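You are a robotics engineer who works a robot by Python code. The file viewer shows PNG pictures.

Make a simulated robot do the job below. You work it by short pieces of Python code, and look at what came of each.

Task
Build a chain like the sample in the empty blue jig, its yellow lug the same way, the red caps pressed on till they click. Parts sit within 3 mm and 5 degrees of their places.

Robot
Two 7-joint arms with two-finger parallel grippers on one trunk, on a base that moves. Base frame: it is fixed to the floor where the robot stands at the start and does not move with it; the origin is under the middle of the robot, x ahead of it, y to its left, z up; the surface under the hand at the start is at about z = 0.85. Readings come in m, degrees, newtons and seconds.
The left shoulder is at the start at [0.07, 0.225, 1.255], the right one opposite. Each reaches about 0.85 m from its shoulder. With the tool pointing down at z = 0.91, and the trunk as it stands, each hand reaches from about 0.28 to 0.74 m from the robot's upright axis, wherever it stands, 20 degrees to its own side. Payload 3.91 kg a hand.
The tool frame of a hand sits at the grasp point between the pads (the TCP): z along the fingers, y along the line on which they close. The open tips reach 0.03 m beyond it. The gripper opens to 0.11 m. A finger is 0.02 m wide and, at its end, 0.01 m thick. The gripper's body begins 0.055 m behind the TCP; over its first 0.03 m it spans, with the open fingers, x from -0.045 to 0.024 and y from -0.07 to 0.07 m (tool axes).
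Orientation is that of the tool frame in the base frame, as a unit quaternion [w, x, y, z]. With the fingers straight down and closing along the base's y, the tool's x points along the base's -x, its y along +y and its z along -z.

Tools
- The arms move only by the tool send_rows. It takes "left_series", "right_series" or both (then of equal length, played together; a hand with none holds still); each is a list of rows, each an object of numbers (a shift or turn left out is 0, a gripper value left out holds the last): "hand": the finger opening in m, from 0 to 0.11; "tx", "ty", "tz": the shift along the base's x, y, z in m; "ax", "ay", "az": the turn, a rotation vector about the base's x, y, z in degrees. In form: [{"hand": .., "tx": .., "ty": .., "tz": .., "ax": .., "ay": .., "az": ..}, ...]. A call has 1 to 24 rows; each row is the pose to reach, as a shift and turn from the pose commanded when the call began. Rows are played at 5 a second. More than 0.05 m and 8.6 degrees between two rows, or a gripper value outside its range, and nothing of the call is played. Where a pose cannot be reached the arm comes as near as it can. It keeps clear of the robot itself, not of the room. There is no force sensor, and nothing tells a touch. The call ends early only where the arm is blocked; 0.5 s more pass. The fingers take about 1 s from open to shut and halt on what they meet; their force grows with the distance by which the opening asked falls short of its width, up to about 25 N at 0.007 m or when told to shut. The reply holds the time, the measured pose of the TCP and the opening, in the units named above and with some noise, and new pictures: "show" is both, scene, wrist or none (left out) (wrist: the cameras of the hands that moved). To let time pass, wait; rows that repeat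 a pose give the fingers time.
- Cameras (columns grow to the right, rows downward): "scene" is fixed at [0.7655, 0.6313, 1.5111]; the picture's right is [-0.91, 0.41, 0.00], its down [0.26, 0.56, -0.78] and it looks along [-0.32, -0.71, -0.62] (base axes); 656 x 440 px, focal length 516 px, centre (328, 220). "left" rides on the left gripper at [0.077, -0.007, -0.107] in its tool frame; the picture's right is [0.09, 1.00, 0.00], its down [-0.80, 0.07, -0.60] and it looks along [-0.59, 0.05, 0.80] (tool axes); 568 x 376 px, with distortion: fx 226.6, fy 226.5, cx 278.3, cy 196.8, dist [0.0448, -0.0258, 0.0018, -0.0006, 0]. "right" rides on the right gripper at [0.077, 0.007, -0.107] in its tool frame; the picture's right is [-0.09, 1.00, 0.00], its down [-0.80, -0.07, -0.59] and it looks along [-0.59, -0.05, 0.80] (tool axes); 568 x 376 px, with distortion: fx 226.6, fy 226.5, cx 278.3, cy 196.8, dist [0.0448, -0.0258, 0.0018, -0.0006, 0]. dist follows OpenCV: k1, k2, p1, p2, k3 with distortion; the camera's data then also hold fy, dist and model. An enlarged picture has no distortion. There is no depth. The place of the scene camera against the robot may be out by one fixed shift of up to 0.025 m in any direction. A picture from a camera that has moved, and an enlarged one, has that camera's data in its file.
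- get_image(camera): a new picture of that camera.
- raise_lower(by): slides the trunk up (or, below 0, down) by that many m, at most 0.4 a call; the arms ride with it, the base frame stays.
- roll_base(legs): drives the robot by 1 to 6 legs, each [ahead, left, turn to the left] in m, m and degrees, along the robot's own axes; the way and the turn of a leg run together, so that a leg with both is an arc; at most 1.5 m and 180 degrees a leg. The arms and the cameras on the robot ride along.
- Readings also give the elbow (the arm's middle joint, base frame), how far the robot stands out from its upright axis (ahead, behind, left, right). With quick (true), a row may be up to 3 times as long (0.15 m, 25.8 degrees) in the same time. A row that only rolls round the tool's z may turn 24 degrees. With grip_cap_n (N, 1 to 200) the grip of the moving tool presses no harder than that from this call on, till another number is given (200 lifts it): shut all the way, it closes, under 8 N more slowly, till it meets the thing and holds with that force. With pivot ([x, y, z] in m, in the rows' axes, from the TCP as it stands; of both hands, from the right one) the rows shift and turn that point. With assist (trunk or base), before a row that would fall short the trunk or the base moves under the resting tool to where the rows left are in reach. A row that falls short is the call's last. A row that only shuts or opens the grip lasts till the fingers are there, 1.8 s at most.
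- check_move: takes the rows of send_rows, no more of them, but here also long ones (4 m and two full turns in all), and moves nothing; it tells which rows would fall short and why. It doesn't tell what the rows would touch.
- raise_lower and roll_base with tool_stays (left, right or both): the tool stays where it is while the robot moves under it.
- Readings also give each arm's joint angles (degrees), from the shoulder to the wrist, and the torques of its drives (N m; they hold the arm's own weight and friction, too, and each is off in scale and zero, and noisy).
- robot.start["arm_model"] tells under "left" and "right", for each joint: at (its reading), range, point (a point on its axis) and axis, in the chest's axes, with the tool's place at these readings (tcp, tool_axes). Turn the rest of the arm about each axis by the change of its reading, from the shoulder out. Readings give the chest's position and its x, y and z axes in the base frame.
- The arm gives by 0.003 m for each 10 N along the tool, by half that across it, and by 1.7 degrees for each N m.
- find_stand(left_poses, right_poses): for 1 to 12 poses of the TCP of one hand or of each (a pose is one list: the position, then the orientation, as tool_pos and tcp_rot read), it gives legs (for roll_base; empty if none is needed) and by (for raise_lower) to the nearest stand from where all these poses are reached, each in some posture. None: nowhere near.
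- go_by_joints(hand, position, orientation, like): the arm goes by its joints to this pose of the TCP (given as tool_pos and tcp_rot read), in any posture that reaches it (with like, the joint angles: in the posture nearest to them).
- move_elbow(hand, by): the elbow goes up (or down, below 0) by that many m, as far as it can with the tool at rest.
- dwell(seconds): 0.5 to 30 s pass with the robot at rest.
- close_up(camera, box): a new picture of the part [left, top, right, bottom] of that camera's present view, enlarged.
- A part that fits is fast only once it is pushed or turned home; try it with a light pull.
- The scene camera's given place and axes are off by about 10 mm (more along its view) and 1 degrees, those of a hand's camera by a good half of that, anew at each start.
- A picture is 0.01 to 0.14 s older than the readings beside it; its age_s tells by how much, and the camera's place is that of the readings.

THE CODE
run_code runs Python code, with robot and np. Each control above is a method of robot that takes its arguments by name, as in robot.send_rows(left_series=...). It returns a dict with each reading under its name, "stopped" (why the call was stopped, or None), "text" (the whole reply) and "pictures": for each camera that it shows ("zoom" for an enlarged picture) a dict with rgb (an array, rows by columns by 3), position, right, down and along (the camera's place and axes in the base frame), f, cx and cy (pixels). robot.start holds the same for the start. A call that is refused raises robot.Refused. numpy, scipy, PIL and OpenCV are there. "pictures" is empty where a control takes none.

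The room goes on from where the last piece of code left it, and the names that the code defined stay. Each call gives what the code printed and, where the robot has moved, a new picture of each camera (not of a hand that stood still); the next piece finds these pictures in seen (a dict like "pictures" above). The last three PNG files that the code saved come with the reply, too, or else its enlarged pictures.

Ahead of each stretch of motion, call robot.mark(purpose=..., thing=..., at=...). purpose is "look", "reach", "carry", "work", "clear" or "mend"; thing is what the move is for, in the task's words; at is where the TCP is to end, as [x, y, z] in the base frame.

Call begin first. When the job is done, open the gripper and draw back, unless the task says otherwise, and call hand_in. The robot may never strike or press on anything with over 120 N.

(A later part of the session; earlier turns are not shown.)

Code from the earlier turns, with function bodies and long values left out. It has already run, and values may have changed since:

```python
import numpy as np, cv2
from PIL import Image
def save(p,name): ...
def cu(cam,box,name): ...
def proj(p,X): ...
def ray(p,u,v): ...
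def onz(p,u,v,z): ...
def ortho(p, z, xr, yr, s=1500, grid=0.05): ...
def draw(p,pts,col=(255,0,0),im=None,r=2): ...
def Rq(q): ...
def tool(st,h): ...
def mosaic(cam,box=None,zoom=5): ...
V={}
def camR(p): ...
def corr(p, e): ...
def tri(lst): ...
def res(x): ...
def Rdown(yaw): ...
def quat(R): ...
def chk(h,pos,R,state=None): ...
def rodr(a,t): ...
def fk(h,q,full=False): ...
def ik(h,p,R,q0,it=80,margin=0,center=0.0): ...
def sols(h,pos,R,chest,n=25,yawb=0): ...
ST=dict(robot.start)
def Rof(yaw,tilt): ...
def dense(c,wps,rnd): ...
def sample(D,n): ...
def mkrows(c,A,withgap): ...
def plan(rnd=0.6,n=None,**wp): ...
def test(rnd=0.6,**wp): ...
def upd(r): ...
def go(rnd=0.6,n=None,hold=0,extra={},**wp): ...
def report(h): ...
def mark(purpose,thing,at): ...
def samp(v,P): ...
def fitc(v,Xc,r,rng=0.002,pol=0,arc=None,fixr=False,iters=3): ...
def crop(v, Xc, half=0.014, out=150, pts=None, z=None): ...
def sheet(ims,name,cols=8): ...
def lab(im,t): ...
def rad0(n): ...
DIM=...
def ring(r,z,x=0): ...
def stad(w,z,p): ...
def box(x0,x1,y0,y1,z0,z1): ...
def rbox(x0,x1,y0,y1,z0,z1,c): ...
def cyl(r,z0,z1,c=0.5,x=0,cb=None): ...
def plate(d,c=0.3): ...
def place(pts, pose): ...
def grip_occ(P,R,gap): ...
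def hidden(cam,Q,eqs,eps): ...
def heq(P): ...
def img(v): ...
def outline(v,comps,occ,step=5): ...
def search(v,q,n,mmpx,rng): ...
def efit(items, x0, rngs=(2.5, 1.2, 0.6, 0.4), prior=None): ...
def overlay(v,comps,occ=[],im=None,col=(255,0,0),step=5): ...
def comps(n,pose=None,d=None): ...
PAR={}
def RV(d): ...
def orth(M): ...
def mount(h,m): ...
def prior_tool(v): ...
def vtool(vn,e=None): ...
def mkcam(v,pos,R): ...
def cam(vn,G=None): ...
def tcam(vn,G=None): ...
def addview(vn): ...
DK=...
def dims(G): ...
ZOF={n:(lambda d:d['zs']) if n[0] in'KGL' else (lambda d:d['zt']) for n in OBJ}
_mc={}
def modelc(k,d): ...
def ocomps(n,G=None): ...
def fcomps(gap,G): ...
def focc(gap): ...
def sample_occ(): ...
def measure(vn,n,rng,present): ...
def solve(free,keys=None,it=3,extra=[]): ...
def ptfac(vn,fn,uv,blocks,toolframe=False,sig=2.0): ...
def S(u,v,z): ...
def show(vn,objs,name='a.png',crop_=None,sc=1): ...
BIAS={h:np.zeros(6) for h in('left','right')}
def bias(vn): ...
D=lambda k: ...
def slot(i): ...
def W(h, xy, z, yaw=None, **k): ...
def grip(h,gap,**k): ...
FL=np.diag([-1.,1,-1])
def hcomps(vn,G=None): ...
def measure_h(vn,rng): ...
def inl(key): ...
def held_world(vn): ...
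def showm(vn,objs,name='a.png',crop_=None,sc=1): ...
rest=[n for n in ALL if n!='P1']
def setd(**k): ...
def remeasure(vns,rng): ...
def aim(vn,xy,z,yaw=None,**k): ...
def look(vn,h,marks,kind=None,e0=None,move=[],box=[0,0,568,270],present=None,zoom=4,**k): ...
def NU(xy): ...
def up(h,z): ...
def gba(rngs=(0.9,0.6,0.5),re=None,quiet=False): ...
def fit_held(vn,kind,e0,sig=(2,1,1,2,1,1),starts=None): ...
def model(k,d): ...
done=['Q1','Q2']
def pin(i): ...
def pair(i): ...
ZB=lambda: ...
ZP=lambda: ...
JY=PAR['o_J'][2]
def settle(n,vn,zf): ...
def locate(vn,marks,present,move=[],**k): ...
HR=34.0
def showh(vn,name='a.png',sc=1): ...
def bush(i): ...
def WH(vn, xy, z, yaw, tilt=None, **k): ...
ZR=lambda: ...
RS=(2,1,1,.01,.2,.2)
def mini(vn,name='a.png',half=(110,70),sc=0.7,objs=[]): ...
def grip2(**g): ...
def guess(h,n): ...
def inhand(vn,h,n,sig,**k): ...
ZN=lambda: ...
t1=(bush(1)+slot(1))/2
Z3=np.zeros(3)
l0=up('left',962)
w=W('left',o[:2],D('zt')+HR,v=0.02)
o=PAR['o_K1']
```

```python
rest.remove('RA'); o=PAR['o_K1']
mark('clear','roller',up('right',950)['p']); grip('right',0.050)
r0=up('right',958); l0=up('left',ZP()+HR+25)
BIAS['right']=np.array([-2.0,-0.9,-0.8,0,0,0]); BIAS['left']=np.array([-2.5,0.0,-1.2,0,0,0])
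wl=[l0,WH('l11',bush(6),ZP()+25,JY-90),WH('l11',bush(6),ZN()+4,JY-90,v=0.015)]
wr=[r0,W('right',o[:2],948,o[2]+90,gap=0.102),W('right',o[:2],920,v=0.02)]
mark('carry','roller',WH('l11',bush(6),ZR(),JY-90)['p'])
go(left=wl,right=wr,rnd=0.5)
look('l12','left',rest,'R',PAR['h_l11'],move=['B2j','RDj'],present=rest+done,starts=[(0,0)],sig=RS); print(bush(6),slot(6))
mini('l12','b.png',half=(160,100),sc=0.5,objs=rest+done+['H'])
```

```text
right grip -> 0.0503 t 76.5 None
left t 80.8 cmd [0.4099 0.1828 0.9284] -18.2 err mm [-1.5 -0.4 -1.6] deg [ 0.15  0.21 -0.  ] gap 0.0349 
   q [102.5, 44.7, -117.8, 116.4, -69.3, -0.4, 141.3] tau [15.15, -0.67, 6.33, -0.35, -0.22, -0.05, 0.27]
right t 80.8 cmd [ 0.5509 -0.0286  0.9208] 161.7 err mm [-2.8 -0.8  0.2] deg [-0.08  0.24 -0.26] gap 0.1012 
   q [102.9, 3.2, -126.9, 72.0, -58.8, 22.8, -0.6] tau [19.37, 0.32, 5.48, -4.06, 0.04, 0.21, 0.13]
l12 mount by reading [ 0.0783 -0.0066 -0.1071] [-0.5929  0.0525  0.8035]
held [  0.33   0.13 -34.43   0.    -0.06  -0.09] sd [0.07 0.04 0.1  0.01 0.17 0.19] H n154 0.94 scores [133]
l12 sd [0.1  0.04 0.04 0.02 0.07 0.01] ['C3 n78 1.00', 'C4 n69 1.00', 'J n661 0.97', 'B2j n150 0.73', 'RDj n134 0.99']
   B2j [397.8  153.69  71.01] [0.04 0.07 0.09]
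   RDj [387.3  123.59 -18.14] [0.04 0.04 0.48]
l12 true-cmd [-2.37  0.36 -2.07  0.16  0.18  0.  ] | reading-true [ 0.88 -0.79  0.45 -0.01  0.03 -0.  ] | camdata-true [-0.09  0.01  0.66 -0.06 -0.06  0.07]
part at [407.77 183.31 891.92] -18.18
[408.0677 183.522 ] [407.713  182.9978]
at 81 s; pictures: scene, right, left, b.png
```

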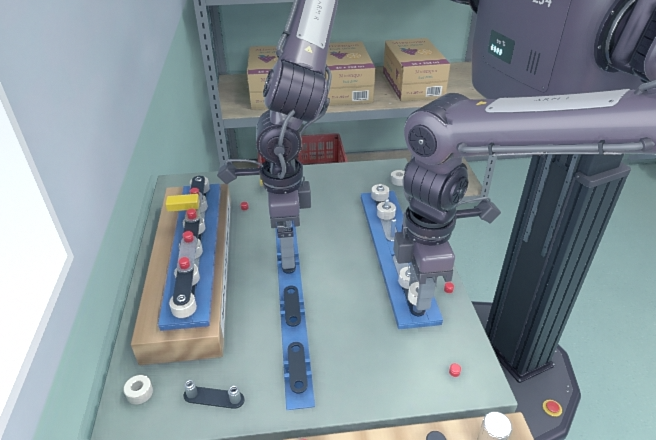

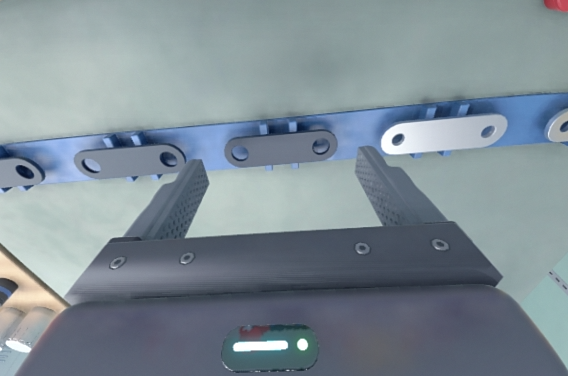

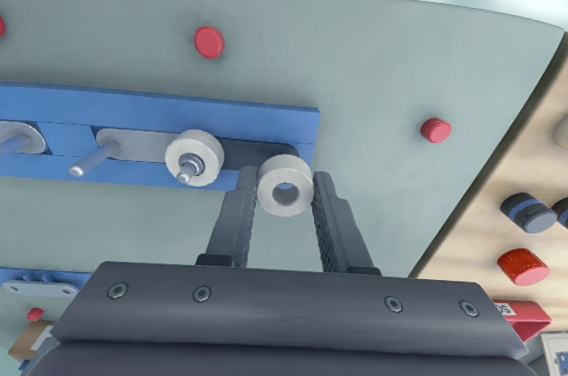

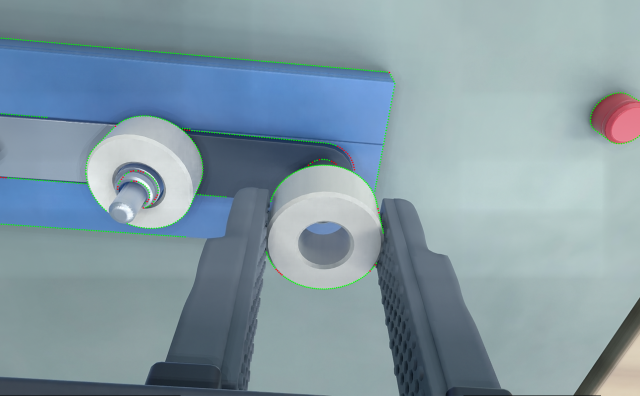

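```python
t6=(bush(6)+slot(6))/2
go(left=[aim('l12',t6,ZR()-0.1,v=0.01)])
look('l13','left',rest,'R',PAR['h_l11'],present=rest+done,starts=[(0,0)],sig=RS); print(t6,ZR())
mini('l13','a.png',half=(60,50),sc=0.8)
look('r23','right',[n for n in rest if n!='K1'],move=['K1'],present=rest)
mini('r23','b.png',half=(200,60),sc=0.8,objs=rest)
```

```text
aim: shift [  0.13  -0.05 -26.79] turn 0 part tilt [ 0.11 -0.08]
left t 82.0 cmd [0.41   0.1828 0.9016] -18.2 err mm [ 0.8 -0.3  0.4] deg [ 0.15  0.21 -0.  ] gap 0.0349 
   q [98.9, 43.7, -119.0, 114.0, -66.7, -3.3, 139.9] tau [15.13, -0.88, 5.76, 0.19, -0.2, -0.06, 0.28]
l13 mount by reading [ 0.079  -0.0068 -0.1059] [-0.5933  0.0521  0.8032]
held [  0.31   0.13 -34.39   0.    -0.06  -0.08] sd [0.07 0.03 0.1  0.01 0.17 0.19] H n154 0.99 scores [144]
l13 sd [0.06 0.03 0.04 0.02 0.07 0.01] ['C3 n94 1.00', 'C4 n80 1.00', 'J n626 0.96']
l13 true-cmd [-1.91  0.89 -1.82  0.17  0.17  0.03] | reading-true [ 2.69 -1.17  2.2  -0.02  0.04 -0.04] | camdata-true [ 1.06 -0.44  1.24 -0.03 -0.08 -0.07]
part at [408.34 183.79 865.41] -18.15
[407.8903 183.2599] 865.2271521709605
r23 mount by reading [ 0.0775  0.0063 -0.107 ] [-0.5902 -0.051   0.8057]
r23 sd [0.09 0.09 0.02 0.03 0.08 0.01] ['G n220 0.99', 'K2 n168 0.98', 'K3 n82 0.96', 'L n47 1.00', 'K1 n209 0.98']
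   K1 [548.9  -29.42  71.83] [0.04 0.08 0.07]
r23 true-cmd [-0.93 -0.43 -0.32 -0.15  0.1  -0.23] | reading-true [-2.1  -0.03  0.52  0.08  0.15 -0.03] | camdata-true [-1.3   0.24  0.33  0.04  0.05  0.07]
at 82 s; pictures: scene, left, a.png, b.png
```

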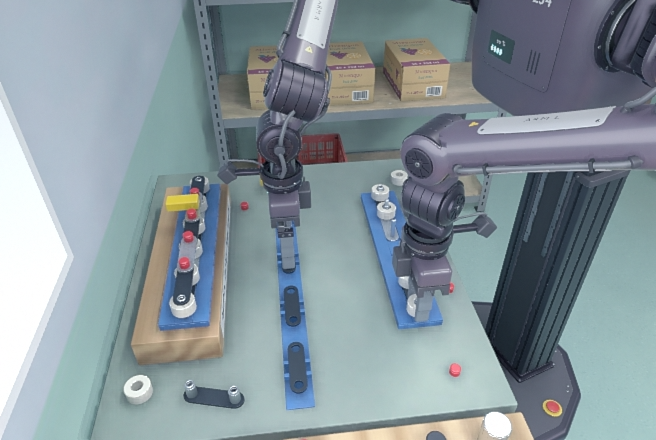

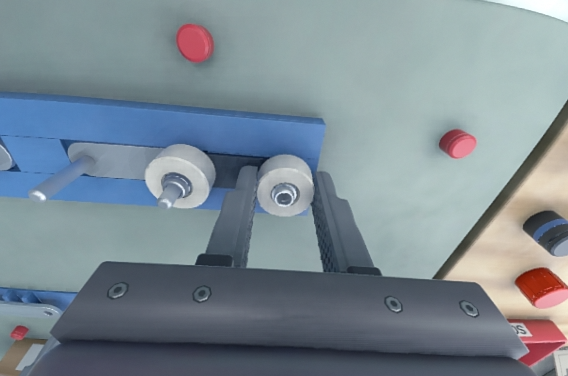

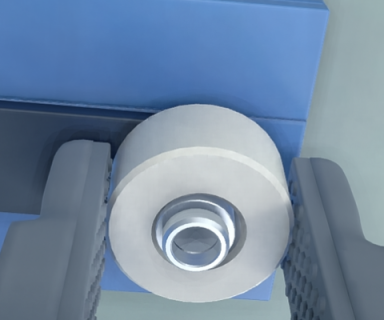

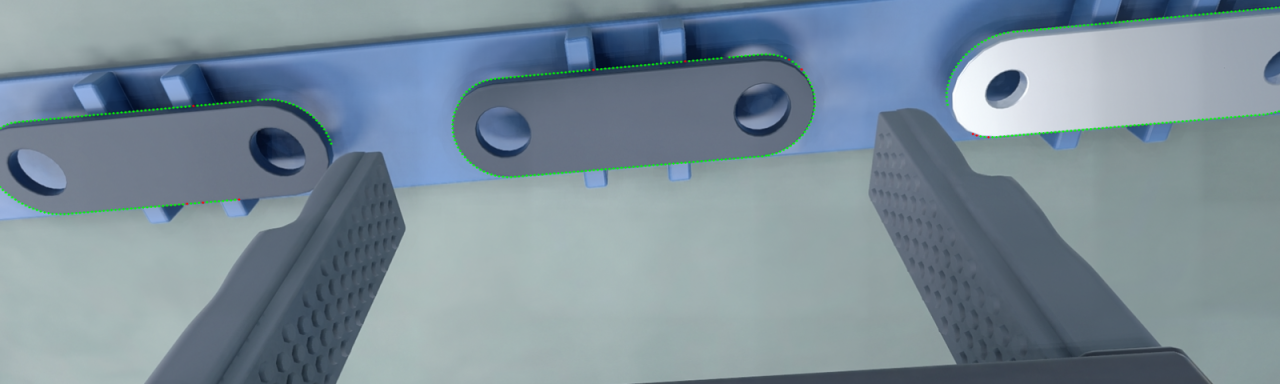

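```python
done.append(settle('RA','l13',lambda d:d['zj']+d['tw']+d['t']))
HK=31.5-3.0   # TCP above the plate's underside: tips 1.5 mm below it
o=PAR['o_K3']; o1=PAR['o_K1']
mark('clear','roller',up('left',950)['p']); grip('left',0.050)
l0=up('left',958); BIAS['left']=np.array([-1.5,0.6,-1.4,0,0,0]); BIAS['right'][2]=-0.6
mark('reach','black top plates',W('left',o[:2],D('zs')+HK)['p'])
go(left=[l0,W('left',o[:2],948,o[2]-90,gap=0.102),W('left',o[:2],915,v=0.02)],right=[W('right',o1[:2],D('zs')+HK,o1[2]+90)],rnd=0.5)
look('r24','right',[n for n in rest if n!='K1'],move=['K1'],present=rest); print('tips below plate',D('zs')-(vtool('r24')[0][2]*1000-30), 'tool-part',vtool('r24')[0][:2]*1000-PAR['o_K1'][:2])
look('l14','left',[n for n in rest if n!='K3'],move=['K3'],present=rest)
mini('r24','a.png',half=(120,50),sc=0.8); mini('l14','b.png',half=(200,80),sc=0.5,objs=rest)
```

```text
left grip -> 0.0496 t 82.8 None
left t 85.7 cmd [0.6254 0.1985 0.9164] -18.2 err mm [ 0.4 -0.1  0.4] deg [-0.1   0.13 -0.15] gap 0.1052 
   q [96.2, 17.5, -122.6, 54.6, -67.2, 22.1, 111.7] tau [21.2, -0.43, 4.48, -3.46, -0.03, 0.05, 0.23]
right t 85.7 cmd [ 0.5498 -0.029   0.8882] 162.1 err mm [-0.7 -0.9  0.6] deg [-0.19  0.26 -0.12] gap 0.1012 
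   q [99.2, 2.4, -127.6, 69.8, -57.5, 20.7, -1.7] tau [18.78, -0.18, 5.04, -4.14, 0.13, 0.24, 0.05]
r24 mount by reading [ 0.076   0.0067 -0.1074] [-0.5916 -0.0524  0.8044]
r24 sd [0.05 0.09 0.03 0.03 0.08 0.01] ['G n234 1.00', 'K2 n196 0.99', 'K3 n17 1.00', 'K1 n245 0.99']
   K1 [548.85 -29.44  71.83] [0.04 0.09 0.07]
r24 true-cmd [-0.52 -0.87 -0.37 -0.19  0.14 -0.09] | reading-true [-0.21 -0.04  0.94 -0.    0.12 -0.03] | camdata-true [-1.04  0.57  1.38  0.03  0.12 -0.02]
tips below plate 1.2689178780885868 tool-part [ 0.4588 -0.423 ]
l14 mount by reading [ 0.0787 -0.0068 -0.1061] [-0.5937  0.0529  0.803 ]
l14 sd [0.12 0.09 0.09 0.05 0.06 0.04] ['B3 n100 0.82', 'K2 n231 0.99', 'K3 n221 1.00']
   K3 [623.95 199.14  71.86] [0.09 0.08 0.07]
l14 true-cmd [-0.79  0.79 -1.07 -0.12  0.05 -0.14] | reading-true [ 1.17 -0.88  1.47  0.03  0.08 -0.01] | camdata-true [-0.07 -0.17  0.73  0.03 -0.07  0.  ]
at 86 s; pictures: scene, right, left, a.png, b.png
```

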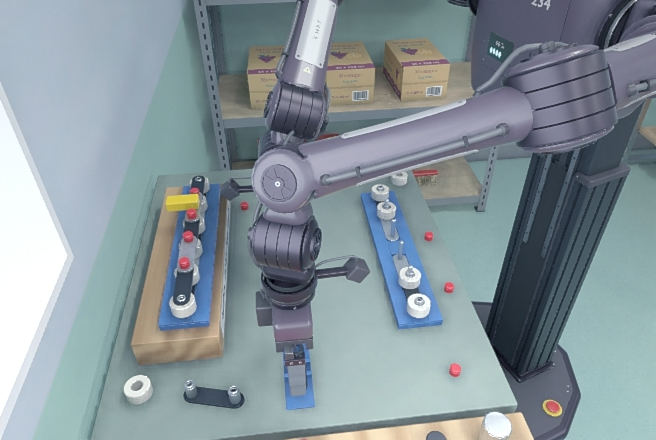

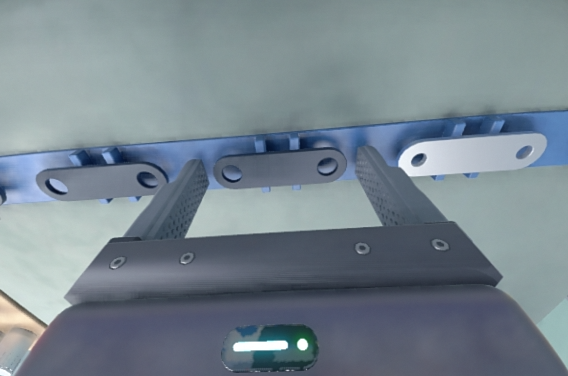

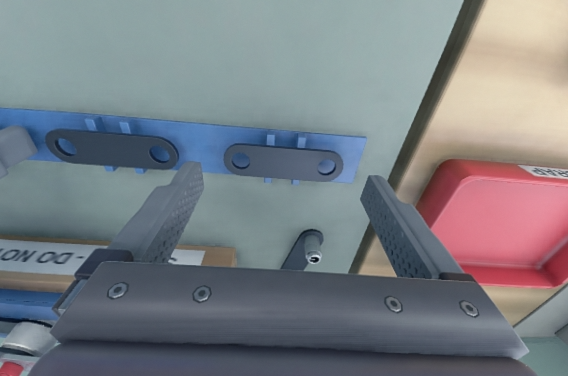

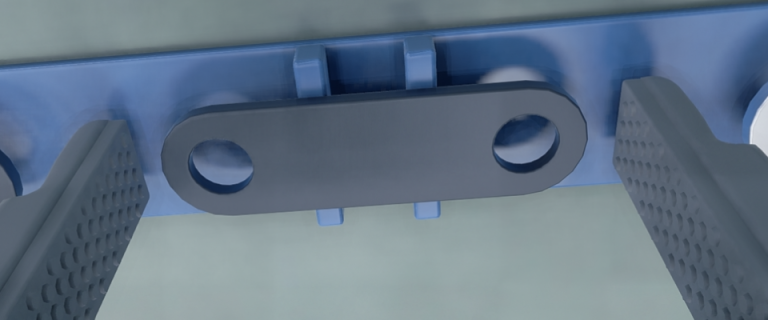

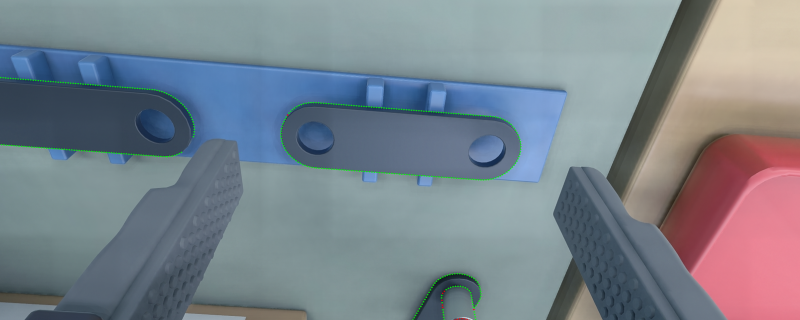

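```python
_model3=model
DIM.update(rk=6.7,rg=4.5); setd(rk=6.7,rg=4.5); DK['K']=DK['K']+['rk']; DK['G']=DK['G']+['rg']; DK['L']=DK['L']+['rg']
def model(k,d):
    m=_model3(k,d)
    if k in'KGL': m=m+[(cyl(d['rk' if k=='K' else 'rg'],d['t']+.04,d['t']+.06,0,s*d['p']/2,cb=0),1) for s in(-1,1)]
    return m
_mc.clear()
for rng in(0.5,0.4):
    ks=[('r24','K1'),('r24','K2'),('r24','G'),('l14','K3'),('l14','K2')]
    for a,b in ks: measure(a,b,rng,rest)
    solve(['d_rk','d_rg'],ks,3)
print(D('rk'),D('rg'),[inl(k) for k in ks])
o=PAR['o_K3']; BIAS['left'][2]=-1.2
w=W('left',o[:2],D('zs')+HK,o[2]-90); mark('reach','black top plates',w['p'])
go(left=[w]); grip2(left=0.083,right=0.083)
KS=(2,1,1,2,.5,1.0)
inhand('r25','right','K1',KS); inhand('l15','left','K3',KS); showm('r25',['H'],'a.png',None,0.8); showm('l15',['H'],'b.png',None,0.8)
```

```text
6.730750997607509 4.7495580132739335 ['K1 n342 0.97', 'K2 n273 0.99', 'G n301 0.96', 'K3 n308 0.98', 'K2 n326 0.90']
left t 86.7 cmd [0.6247 0.1983 0.8888] -18.0 err mm [-2.   0.2 -1.8] deg [-0.1   0.13 -0.3 ] gap 0.1018 
   q [92.7, 16.6, -122.8, 52.3, -65.0, 21.0, 111.4] tau [22.08, 0.07, 4.28, -3.0, -0.08, 0.01, 0.25]
left grip -> 0.0875 None
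right grip -> 0.0872 None
r25 mount by reading [ 0.0763  0.0079 -0.1054] [-0.5914 -0.0516  0.8046]
guess [  0.53   0.   -28.73 -90.14  -0.23   0.08]
held [  0.72  -0.27 -28.96 -90.08   0.29  -0.75] sd [0.08 0.05 0.13 0.16 0.27 0.27] H n510 0.99 scores [407, 406, 404, 404, 403, 395, 395, 266]
l15 mount by reading [ 0.0791 -0.0053 -0.1067] [-0.5922  0.0517  0.8041]
guess [  0.     0.   -28.5   90.     0.13  -0.01]
held [  0.8    0.21 -27.83  89.52   0.18  -0.75] sd [0.08 0.05 0.12 0.18 0.26 0.24] H n530 0.98 scores [412, 411, 410, 409, 407, 406, 384, 324]
at 89 s; pictures: scene, right, left, a.png, b.png
```

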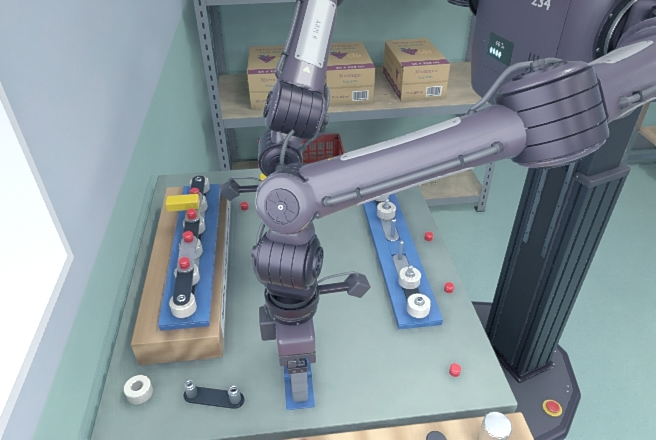

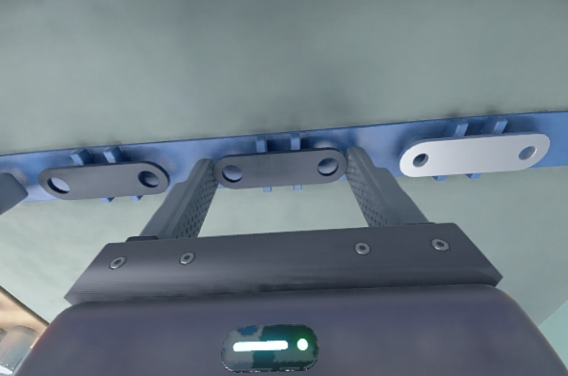

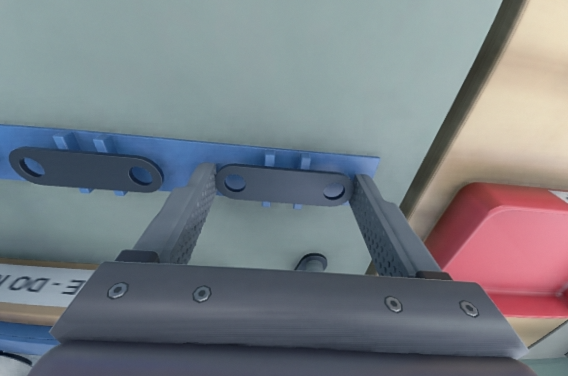

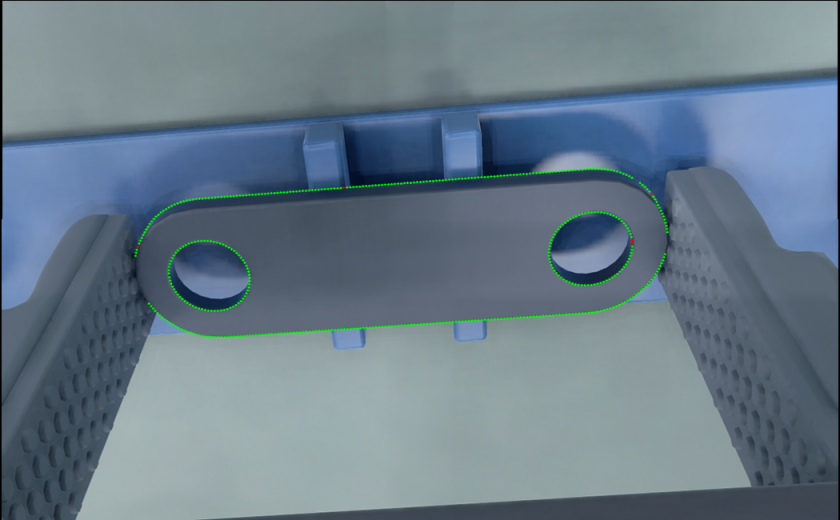

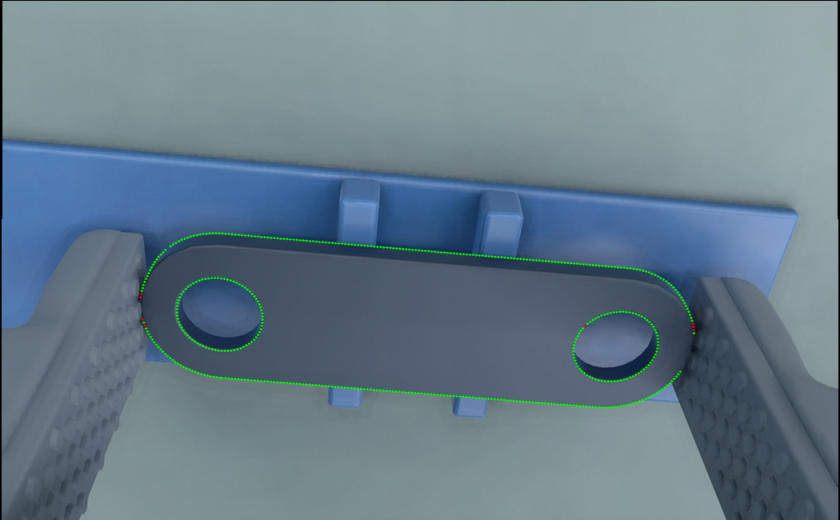

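```python
def bpair(i):
    a,b=bush(i),bush(i+1); return (a+b)/2,np.degrees(np.arctan2(*(b-a)[::-1]))
PAR['o_B1j']=np.array([318.95,-86.5,-108.3])
rest.remove('K1'); rest.remove('K3')
r0=up('right',ZP()+HK+30); l0=up('left',ZP()+HK+30)
BIAS['right']=np.array([-0.8,-1.2,-0.3,0,0,0]); BIAS['left']=np.array([-2.3,0.0,-1.6,0,0,0])
(t1,y1),(t5,y5)=bpair(1),bpair(5)
yr=y1+90+0.08; yl=y5-90+0.48
wr=[r0,WH('r25',t1,ZP()+30,yr),WH('r25',t1,ZP()+5,yr,v=0.015)]
wl=[l0,WH('l15',t5,ZP()+30,yl),WH('l15',t5,ZP()+6,yl,v=0.015)]
r=test(left=wl,right=wr)
if 'every row' in r['text']:
    mark('carry','black top plates',WH('r25',t1,885,yr)['p'])
    go(left=wl,right=wr,rnd=0.5)
    look('r26','right',rest,'K',PAR['h_r25'],move=['B1j','RBj','RCj','Q1'],present=rest+done,starts=[(0,0),(-1,0),(1,0)],sig=KS); print(bpair(1))
    look('l16','left',rest,'K',PAR['h_l15'],move=['B2j','RAj','RDj','Q2'],present=rest+done,starts=[(0,0),(-1,0),(1,0)],sig=KS); print(bpair(5))
    mini('r26','a.png',half=(130,70),sc=1,objs=rest+done+['H']); mini('l16','b.png',half=(130,70),sc=1,objs=rest+done+['H'])
```

```text
11 rows: every row is in reach
left t 91.9 cmd [0.3993 0.1537 0.9377] -18.5 err mm [-0.4 -0.4  0.4] deg [-0.24 -0.08  0.2 ] gap 0.0875 
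   q [101.8, 41.3, -114.1, 118.1, -71.4, 0.1, 146.7] tau [14.26, -1.31, 6.35, -0.67, -0.15, 0.1, 0.26]
right t 91.9 cmd [ 0.3204 -0.0858  0.9365] 161.8 err mm [-2.3 -0.6 -0.3] deg [0.38 0.17 0.27] gap 0.0872 
   q [109.4, 25.6, -121.4, 129.6, -61.4, -0.4, 27.1] tau [13.63, -0.12, 5.66, -1.28, 0.02, 0.22, 0.11]
r26 mount by reading [ 0.0781  0.0078 -0.1051] [-0.591  -0.0506  0.8051]
held [  0.72  -0.15 -28.92 -90.13   0.23  -0.39] sd [0.08 0.05 0.14 0.17 0.29 0.28] H n408 1.00 scores [345, 343, 342]
r26 sd [0.1  0.08 0.09 0.03 0.05 0.01] ['RF n20 1.00', 'C3 n50 0.98', 'J n601 0.95', 'B1j n69 0.77', 'RBj n67 1.00', 'RCj n72 0.97', 'Q1 n166 0.95']
   B1j [ 319.4   -85.11 -108.26] [0.06 0.11 0.09]
   RBj [ 308.92 -115.93   72.17] [0.06 0.06 0.48]
   RCj [328.41 -56.94  71.91] [0.06 0.08 0.48]
   Q1 [ 339.04  -26.98 -108.38] [0.06 0.09 0.11]
r26 true-cmd [-1.   -1.24 -1.39  0.2   0.04  0.22] | reading-true [-1.26  0.62  1.06  0.18  0.13  0.06] | camdata-true [-0.46 -0.71 -0.89  0.06  0.13  0.04]
part at [318.7  -86.55 906.22] 71.87
(array([319.3972, -85.1101]), np.float64(71.7431257838119))
l16 mount by reading [ 0.0789 -0.0062 -0.1072] [-0.5905  0.0522  0.8054]
held [  0.82   0.16 -27.87  89.62   0.34  -0.59] sd [0.09 0.05 0.13 0.18 0.27 0.25] H n424 0.97 scores [349, 349, 349]
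l16 sd [0.07 0.04 0.04 0.02 0.04 0.01] ['C2 n97 1.00', 'C3 n68 1.00', 'C4 n68 0.99', 'J n651 0.97', 'B2j n107 0.76', 'RAj n78 1.00', 'RDj n78 0.97', 'Q2 n185 0.98']
   B2j [397.78 153.95  70.76] [0.05 0.06 0.09]
   RAj [408.15 183.87 -18.15] [0.04 0.04 0.48]
   RDj [387.5  123.93 -18.2 ] [0.04 0.04 0.48]
   Q2 [ 378.03   93.11 -107.42] [0.05 0.06 0.11]
l16 true-cmd [-1.78  0.63 -0.09 -0.15  0.09  0.2 ] | reading-true [ 1.4  -1.08  0.49 -0.09 -0.17  0.  ] | camdata-true [-0.28  0.39  0.57 -0.01 -0.11 -0.07]
part at [398.28 154.21 909.74] 71.32
(array([397.7823, 153.9455]), np.float64(70.75574424241941))
at 92 s; pictures: scene, right, left, a.png, b.png
```

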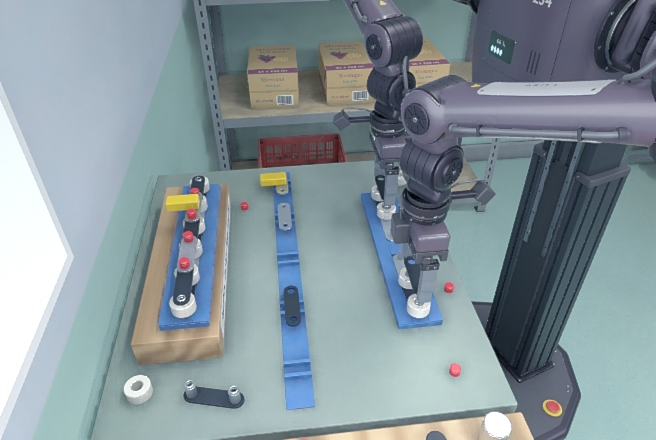

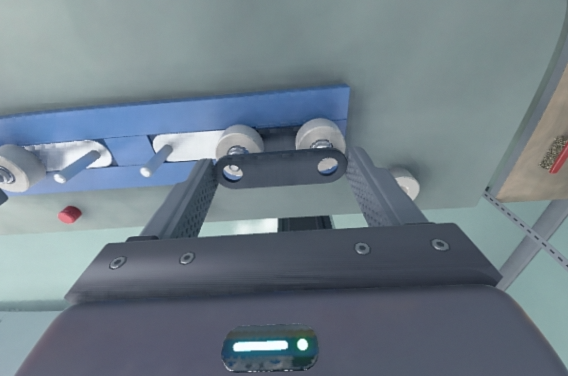

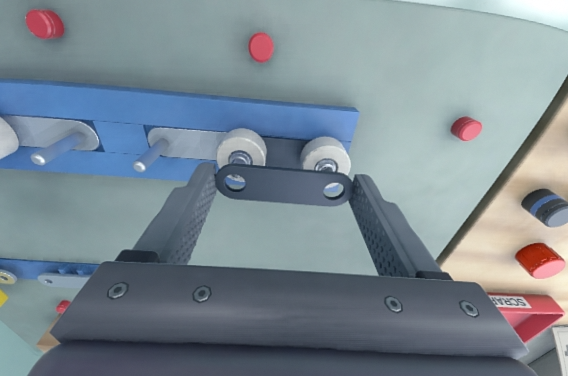

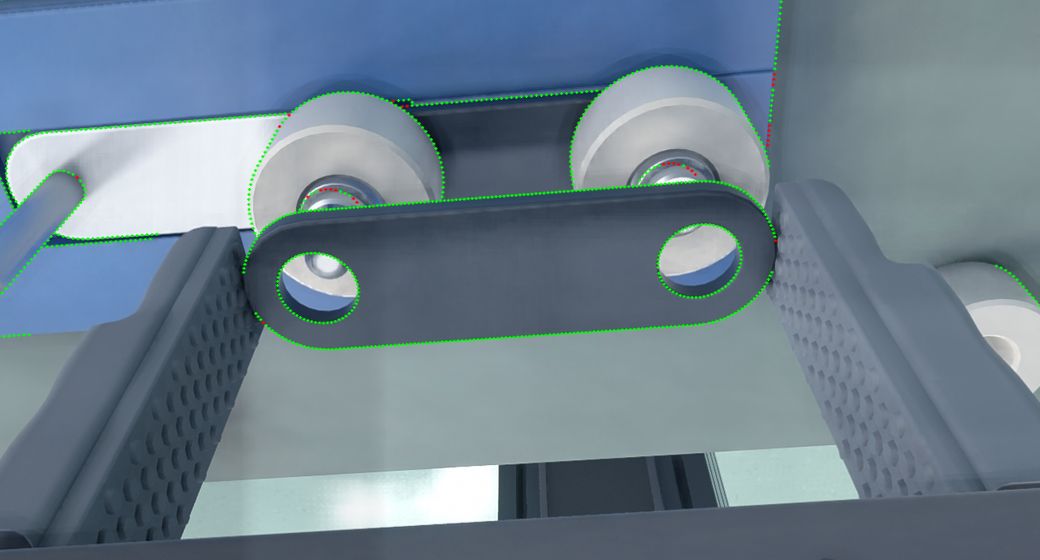

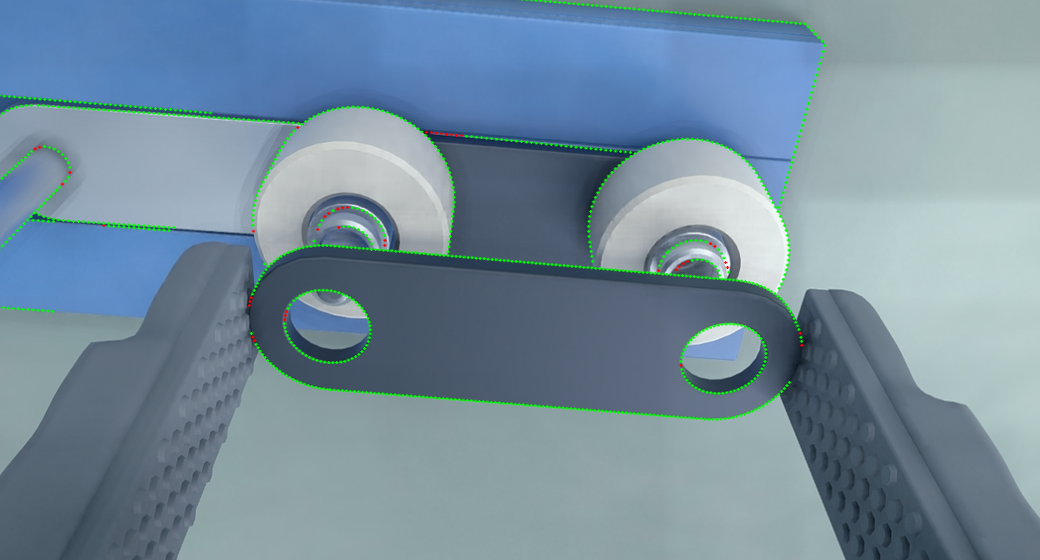

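```python
RN={1:'RBj',2:'RCj',5:'RDj',6:'RAj'}
def neck(i): return (pin(i)+PAR['o_'+RN[i]][:2])/2
def npair(i):
    a,b=neck(i),neck(i+1); return (a+b)/2,np.degrees(np.arctan2(*(b-a)[::-1]))
(t1,y1),(t5,y5)=npair(1),npair(5)
PAR['o_B1j']=np.r_[t1,y1]; PAR['o_B2j']=np.r_[t5,y5]; print(t1,y1,t5,y5)
go(right=[aim('r26',t1,ZN()+1.3,y1,v=0.008)],left=[aim('l16',t5,ZN()+1.5,y5,v=0.008)])
look('r27','right',rest,'K',PAR['h_r26'],move=['RBj','RCj','Q1'],present=rest+done,starts=[(0,0)],sig=KS); print(npair(1),ZN())
look('l17','left',rest,'K',PAR['h_l16'],move=['RAj','RDj','Q2'],present=rest+done,starts=[(0,0)],sig=KS); print(npair(5))
mini('r27','a.png',half=(80,40),sc=1.5); mini('l17','b.png',half=(80,40),sc=1.5)
```

```text
[318.9174 -86.6247] 71.67501005091339 [397.7119 153.5017] 71.15046497403894
aim: shift [  0.22  -0.07 -16.07] turn -0.19 part tilt [ 0.48 -0.1 ]
aim: shift [ -0.57  -0.7  -19.39] turn -0.17 part tilt [-0.57  0.01]
right t 93.6 cmd [ 0.3206 -0.0859  0.9205] 161.6 err mm [-2.2 -0.5  0.2] deg [ 0.28  0.3  -0.  ] gap 0.0872 
   q [107.1, 24.9, -122.7, 128.2, -60.5, -2.6, 26.6] tau [13.34, -0.65, 5.63, -1.17, 0.08, 0.12, 0.14]
left t 93.6 cmd [0.3987 0.153  0.9183] -18.7 err mm [-1.5 -0.8 -1.1] deg [-0.11  0.02 -0.19] gap 0.0875 
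   q [99.0, 40.5, -115.2, 116.6, -69.5, -2.4, 145.4] tau [15.15, -0.5, 6.15, -0.19, -0.16, 0.12, 0.21]
r27 mount by reading [ 0.0777  0.0076 -0.1069] [-0.5909 -0.0504  0.8051]
held [  0.71  -0.19 -28.91 -90.19   0.18  -0.5 ] sd [0.09 0.06 0.15 0.18 0.3  0.3 ] H n409 0.94 scores [309]
r27 sd [0.08 0.07 0.08 0.03 0.05 0.01] ['RF n24 1.00', 'C3 n39 1.00', 'J n610 0.94', 'RBj n58 1.00', 'RCj n57 0.96', 'Q1 n203 0.94']
   RBj [ 308.99 -115.9    72.2 ] [0.06 0.06 0.48]
   RCj [328.46 -56.93  71.92] [0.05 0.08 0.48]
   Q1 [ 339.11  -27.   -108.4 ] [0.06 0.09 0.09]
r27 true-cmd [-1.12 -1.38 -0.86  0.15  0.22 -0.04] | reading-true [-1.05  0.84  1.1   0.13  0.08  0.04] | camdata-true [-0.55 -0.22  0.95 -0.01  0.08  0.03]
part at [318.73 -86.76 890.69] 71.36
(array([318.9604, -86.6195]), np.float64(71.6542632031271)) 888.8530361479832
l17 mount by reading [ 0.0771 -0.0058 -0.1072] [-0.592   0.0515  0.8043]
held [  0.87   0.15 -27.93  89.65   0.37  -0.62] sd [0.09 0.05 0.13 0.19 0.27 0.26] H n420 0.94 scores [329]
l17 sd [0.05 0.03 0.04 0.02 0.04 0.01] ['C2 n79 1.00', 'C3 n77 1.00', 'C4 n77 1.00', 'J n679 0.96', 'RAj n58 1.00', 'RDj n59 0.98', 'Q2 n233 0.94']
   RAj [408.08 183.7  -18.13] [0.03 0.04 0.48]
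   RDj [387.33 123.81 -18.23] [0.03 0.04 0.48]
   Q2 [ 378.06   93.14 -107.52] [0.04 0.06 0.1 ]
l17 true-cmd [-2.32 -0.21 -1.86 -0.16  0.15 -0.17] | reading-true [ 0.81 -0.64  0.74  0.04 -0.13 -0.02] | camdata-true [ 1.14  0.48  0.99 -0.01 -0.15 -0.02]
part at [397.18 152.62 888.52] 70.81
(array([397.6702, 153.4306]), np.float64(71.13023709661965))
at 94 s; pictures: scene, right, left, a.png, b.png
```

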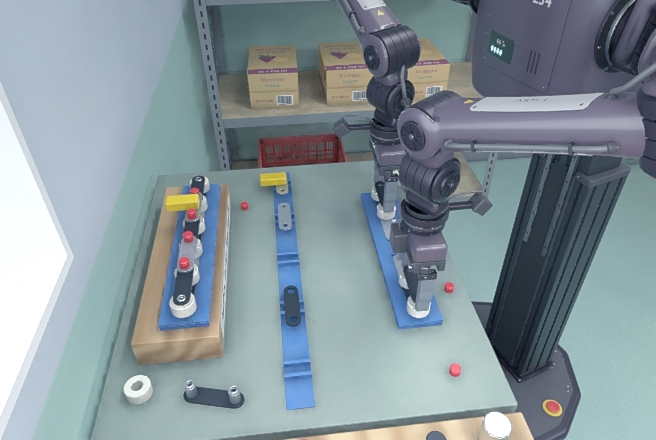

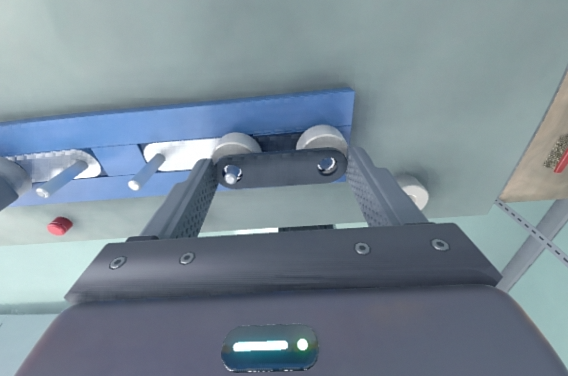

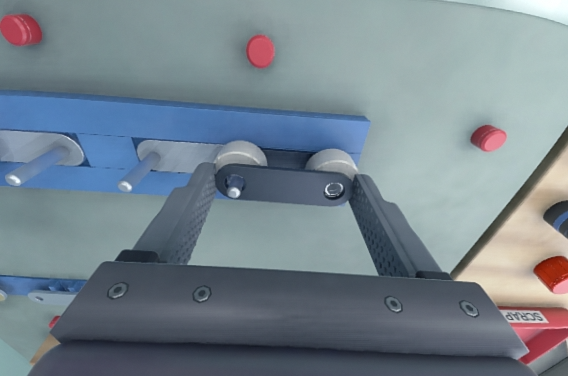

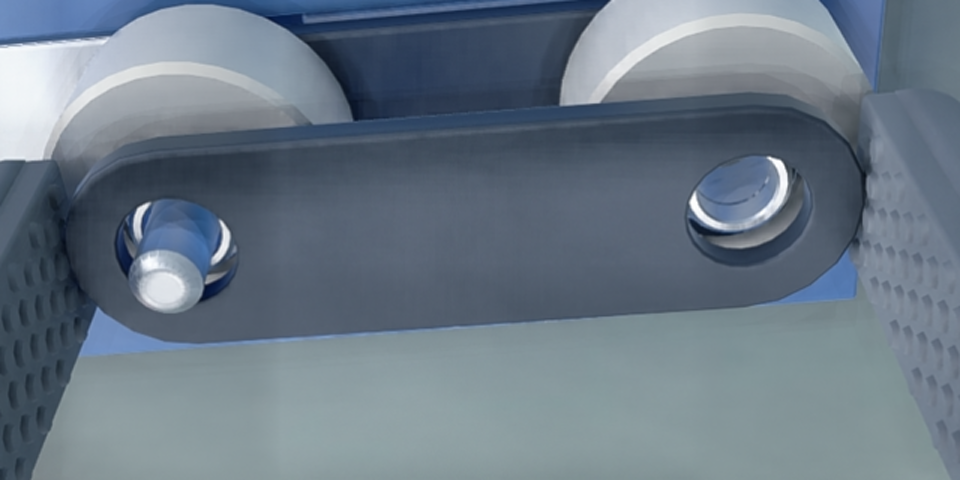

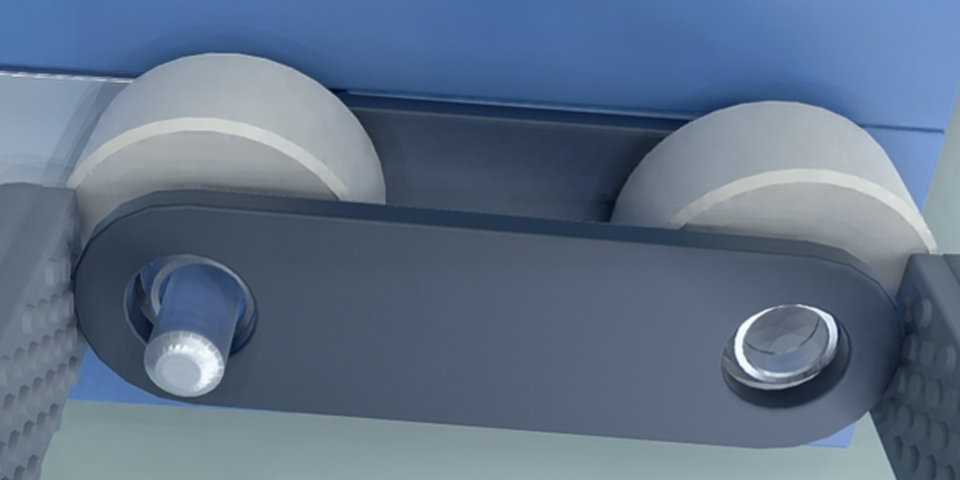

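```python
ZT=lambda:ZR()+D('hR')    # top of a seated roller
(t1,y1),(t5,y5)=npair(1),npair(5)
zr=ZT()+30+PAR['h_r27'][2]; zl=ZT()+30+PAR['h_l17'][2]; print(zr,zl)
go(right=[aim('r27',t1,889.7,y1,v=0.002),aim('r27',t1,zr,y1,v=0.004)],left=[aim('l17',t5,888.5,y5,v=0.001),aim('l17',t5,zl,y5,v=0.002)],rnd=0.2)
look('r28','right',rest,'K',PAR['h_r27'],move=['RBj','RCj','Q1'],present=rest+done,starts=[(0,0)],sig=KS); print(npair(1),ZN())
look('l18','left',rest,'K',PAR['h_l17'],move=['RAj','RDj','Q2'],present=rest+done,starts=[(0,0)],sig=KS); print(npair(5))
mini('r28','a.png',half=(80,40),sc=1.2); mini('l18','b.png',half=(80,40),sc=1.2)
```

```text
885.1695368044142 886.1461449770401
aim: shift [ 0.23  0.14 -0.99] turn 0.3 part tilt [ 0.76 -0.14]
aim: shift [ 0.23  0.14 -5.52] turn 0.3 part tilt [ 0.76 -0.14]
aim: shift [ 0.49  0.81 -0.02] turn 0.32 part tilt [-0.56  0.01]
aim: shift [ 0.49  0.81 -2.38] turn 0.32 part tilt [-0.56  0.01]
right t 94.8 cmd [ 0.3208 -0.0857  0.9149] 161.9 err mm [-1.8 -0.7  0.2] deg [-0.1   0.13  0.17] gap 0.0872 
   q [106.6, 24.3, -123.0, 127.6, -60.4, -3.1, 26.1] tau [12.34, -0.46, 4.32, -1.35, 0.02, 0.02, 0.05]
left t 94.8 cmd [0.3992 0.1539 0.9159] -18.4 err mm [-0.9 -1.4 -0.1] deg [ 0.11 -0.02  0.16] gap 0.0875 
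   q [98.9, 40.3, -115.3, 116.4, -69.6, -2.6, 145.8] tau [12.78, -0.92, 5.33, -0.7, 0.21, -0.06, 0.23]
r28 mount by reading [ 0.0773  0.0069 -0.1074] [-0.5912 -0.0542  0.8048]
held [  0.7   -0.21 -28.92 -90.19   0.17  -0.46] sd [0.09 0.06 0.15 0.18 0.31 0.31] H n408 0.93 scores [291]
r28 sd [0.07 0.07 0.07 0.02 0.05 0.01] ['RF n23 1.00', 'C3 n39 1.00', 'J n690 0.96', 'RBj n57 1.00', 'RCj n54 0.94', 'Q1 n199 0.96']
   RBj [ 309.14 -116.13   72.19] [0.06 0.06 0.48]
   RCj [328.65 -57.07  71.94] [0.05 0.08 0.48]
   Q1 [ 339.12  -27.   -108.41] [0.06 0.09 0.09]
r28 true-cmd [-1.03 -0.55  1.54 -0.08  0.07  0.07] | reading-true [-0.78 -0.14 -1.38 -0.02  0.06  0.1 ] | camdata-true [-0.29  0.12 -0.98  0.01  0.03 -0.06]
part at [319.14 -85.89 887.56] 71.76
(array([319.0475, -86.7128]), np.float64(71.6500165693126)) 888.8530361479832
l18 mount by reading [ 0.079  -0.0055 -0.1086] [-0.5921  0.0515  0.8041]
held [  0.87   0.13 -27.93  89.7    0.42  -0.6 ] sd [0.09 0.06 0.13 0.2  0.28 0.26] H n422 0.90 scores [320]
l18 sd [0.05 0.03 0.04 0.02 0.04 0.01] ['C2 n72 1.00', 'C3 n77 1.00', 'C4 n76 1.00', 'J n686 0.95', 'RAj n57 1.00', 'RDj n59 0.98', 'Q2 n234 0.94']
   RAj [407.98 183.64 -18.12] [0.03 0.04 0.48]
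   RDj [387.33 123.87 -18.23] [0.03 0.04 0.48]
   Q2 [ 378.04   93.14 -107.49] [0.04 0.06 0.1 ]
l18 true-cmd [-2.7   0.09  0.1   0.03  0.08  0.03] | reading-true [ 1.8  -1.44 -0.23  0.08 -0.09  0.14] | camdata-true [ 0.43  0.5   1.41  0.11 -0.14  0.03]
part at [397.33 153.81 888.11] 71.37
(array([397.6349, 153.4331]), np.float64(71.13518080200356))
at 95 s; pictures: scene, right, a.png, b.png
```

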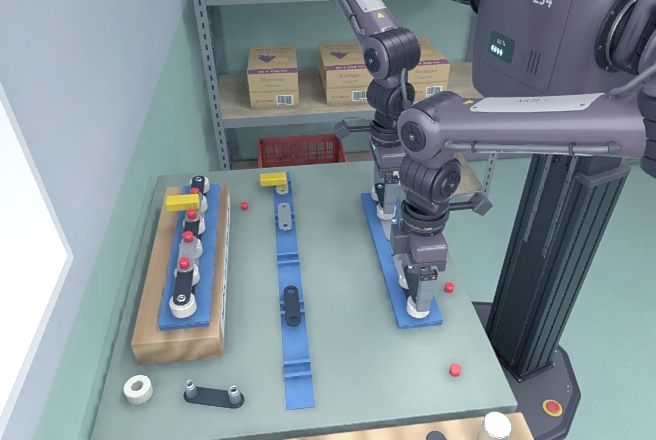

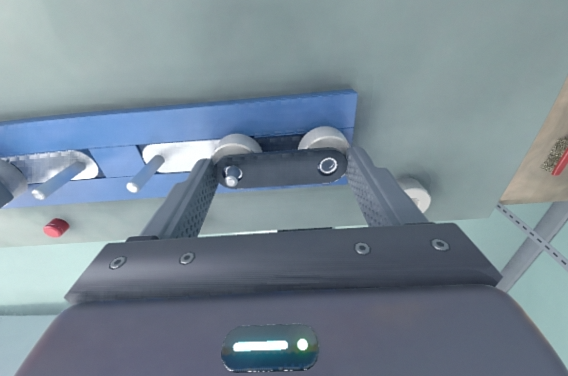

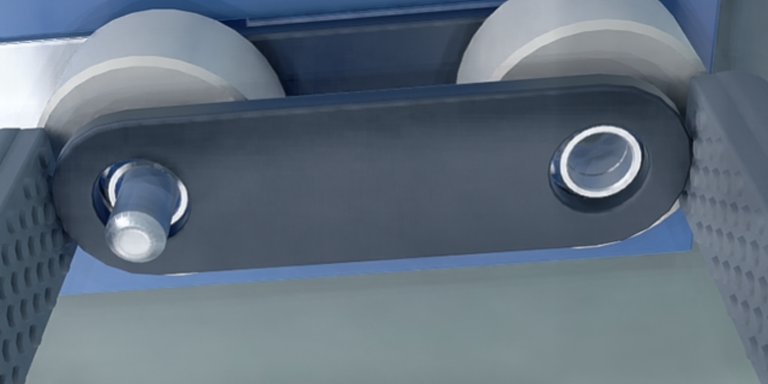

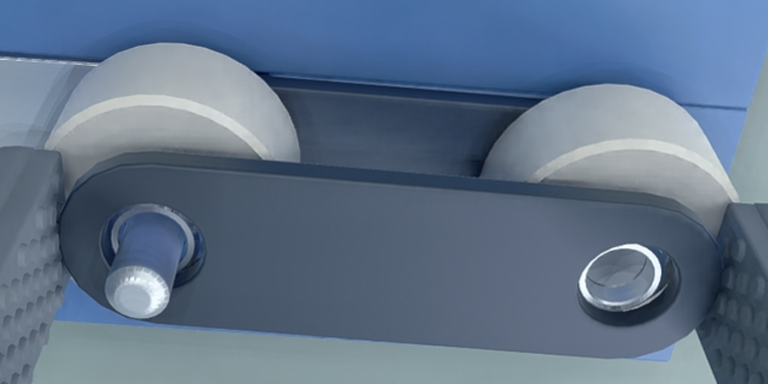

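```python
z=cu('scene',[395,275,455,325],'a.png')
P,R=vtool('l18'); g=ST['left_finger_gap']/2
zz=dict(z); c=cam('s0'); zz.update({k:c[k] for k in('position','right','down','along')}); zz['cx']-=.5; zz['cy']-=.5
im=draw(zz,[P+R@np.array([x,y,0.03]) for x in(-.01,.01) for y in(g,g+.01)],r=2); im=overlay(zz,ocomps('RAj'),im=im,col=(0,200,0),step=10)
Image.fromarray(im).save('a.png')
cu('left',[335,150,395,200],'b.png'); cu('right',[320,120,385,175],'c.png')
```

```text
at 95 s; pictures: a.png, b.png, c.png
```

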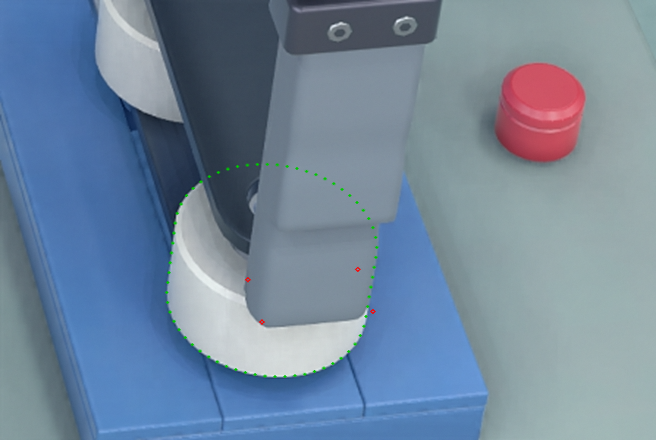

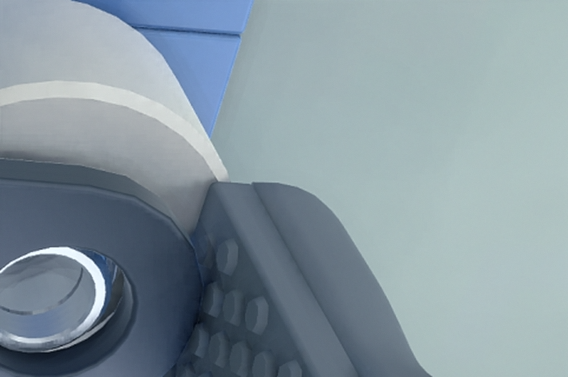

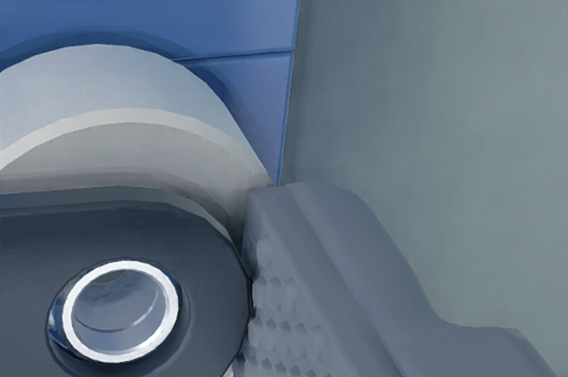

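```python
ZK=lambda d:d['zj']+d['tw']+d['hb']
done.append(settle('K1','r28',ZK)); done.append(settle('K3','l18',ZK))
mark('clear','black top plates',up('right',950)['p'])
grip2(left=0.096,right=0.096); report('left'); report('right')
def freefit(vn,n,rngs=(1.5,1.0,0.6,0.4,0.3),zs=(0,),tilt=2.0):
    # free 6-DOF fit of a part lying in the world, seen from a hand view
    P,R=vtool(vn); o=PAR['o_'+n]; v=V[vn]; keep=v.get('held')
    e=FL@R.T@(np.r_[o[:2],ZOF[n](dims(PAR))]-P*1000); M=FL@R.T@RV([0,0,o[2]]); z=M[:,2]; t=np.degrees([-z[1],z[0]]); M=RV([t[0],t[1],0]).T@M
    e0=np.r_[e,np.degrees(np.arctan2(M[1,0],M[0,0])),t]
    fit_held(vn,n[0],e0,(2,2,3,2 if n[0] not in 'RC' else .01,tilt,tilt),starts=[(x,z) for z in zs for x in(-.7,0,.7)])
    c,y,Ro=held_world(vn); print(n,'at',c.round(2),round(y,2),'tilt',np.degrees(Ro[:2,2]).round(2),'seat',round(ZOF[n](dims(PAR)),2)); v['held']=keep or []
    return c,y
look('r29','right',rest,present=rest+done); freefit('r29','K1j',zs=(0,1.3,2.6))
look('l19','left',rest,present=rest+done); freefit('l19','K3j',zs=(0,1.5,3))
mini('r29','a.png',half=(80,40),sc=1.2,objs=['H']); mini('l19','b.png',half=(80,40),sc=1.2,objs=['H'])
```

```text
left grip -> 0.0968 None
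right grip -> 0.0969 None
left t 95.9 cmd [0.3992 0.1539 0.9159] -18.4 err mm [-1.6 -1.2 -0.7] deg [0.02 0.11 0.16] gap 0.0968 
   q [98.7, 40.3, -115.3, 116.3, -69.6, -2.6, 145.8] tau [15.29, -0.21, 6.05, 0.0, -0.31, -0.01, 0.25]
right t 95.9 cmd [ 0.3208 -0.0857  0.9149] 161.9 err mm [-1.7 -0.9  1.5] deg [-0.1   0.13  0.17] gap 0.0969 
   q [106.5, 24.3, -123.0, 127.7, -60.4, -3.2, 26.2] tau [12.63, -0.78, 5.15, -1.17, 0.03, 0.15, 0.15]
r29 mount by reading [ 0.0773  0.0084 -0.1056] [-0.5912 -0.0542  0.8048]
r29 sd [0.1  0.08 0.12 0.03 0.07 0.02] ['C3 n40 1.00', 'J n692 0.97']
r29 true-cmd [-1.33 -0.91  0.6  -0.07  0.03  0.06] | reading-true [-0.38  0.02  0.86 -0.03  0.11  0.11] | camdata-true [-0.39 -1.11 -0.54  0.05  0.06  0.02]
held [  0.43  -0.26 -30.27 -89.74   0.4   -0.28] sd [0.08 0.07 0.14 0.25 0.42 0.33] H n424 0.88 scores [302, 301, 301, 299, 298, 266, 152, 136]
K1j at [319.14 -86.28 885.27] 72.21 tilt [0.42 0.36] seat 884.8
l19 mount by reading [ 0.0771 -0.0056 -0.1074] [-0.5907  0.0512  0.8052]
l19 sd [0.05 0.03 0.04 0.02 0.04 0.01] ['C2 n71 1.00', 'C3 n77 1.00', 'C4 n77 1.00', 'J n756 0.97']
l19 true-cmd [-2.38 -0.37 -1.25  0.09  0.22  0.03] | reading-true [ 0.78 -0.78  0.52 -0.07 -0.11  0.13] | camdata-true [ 0.97  0.5   0.88 -0.07 -0.05  0.08]
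held [  0.5    0.96 -29.43  89.2   -0.57  -0.46] sd [0.1  0.06 0.14 0.23 0.35 0.28] H n433 0.89 scores [318, 317, 315, 314, 295, 252, 220, 190]
K3j at [397.48 154.28 885.26] 70.87 tilt [-0.03  0.59] seat 884.8
at 96 s; pictures: scene, right, left, a.png, b.png
```

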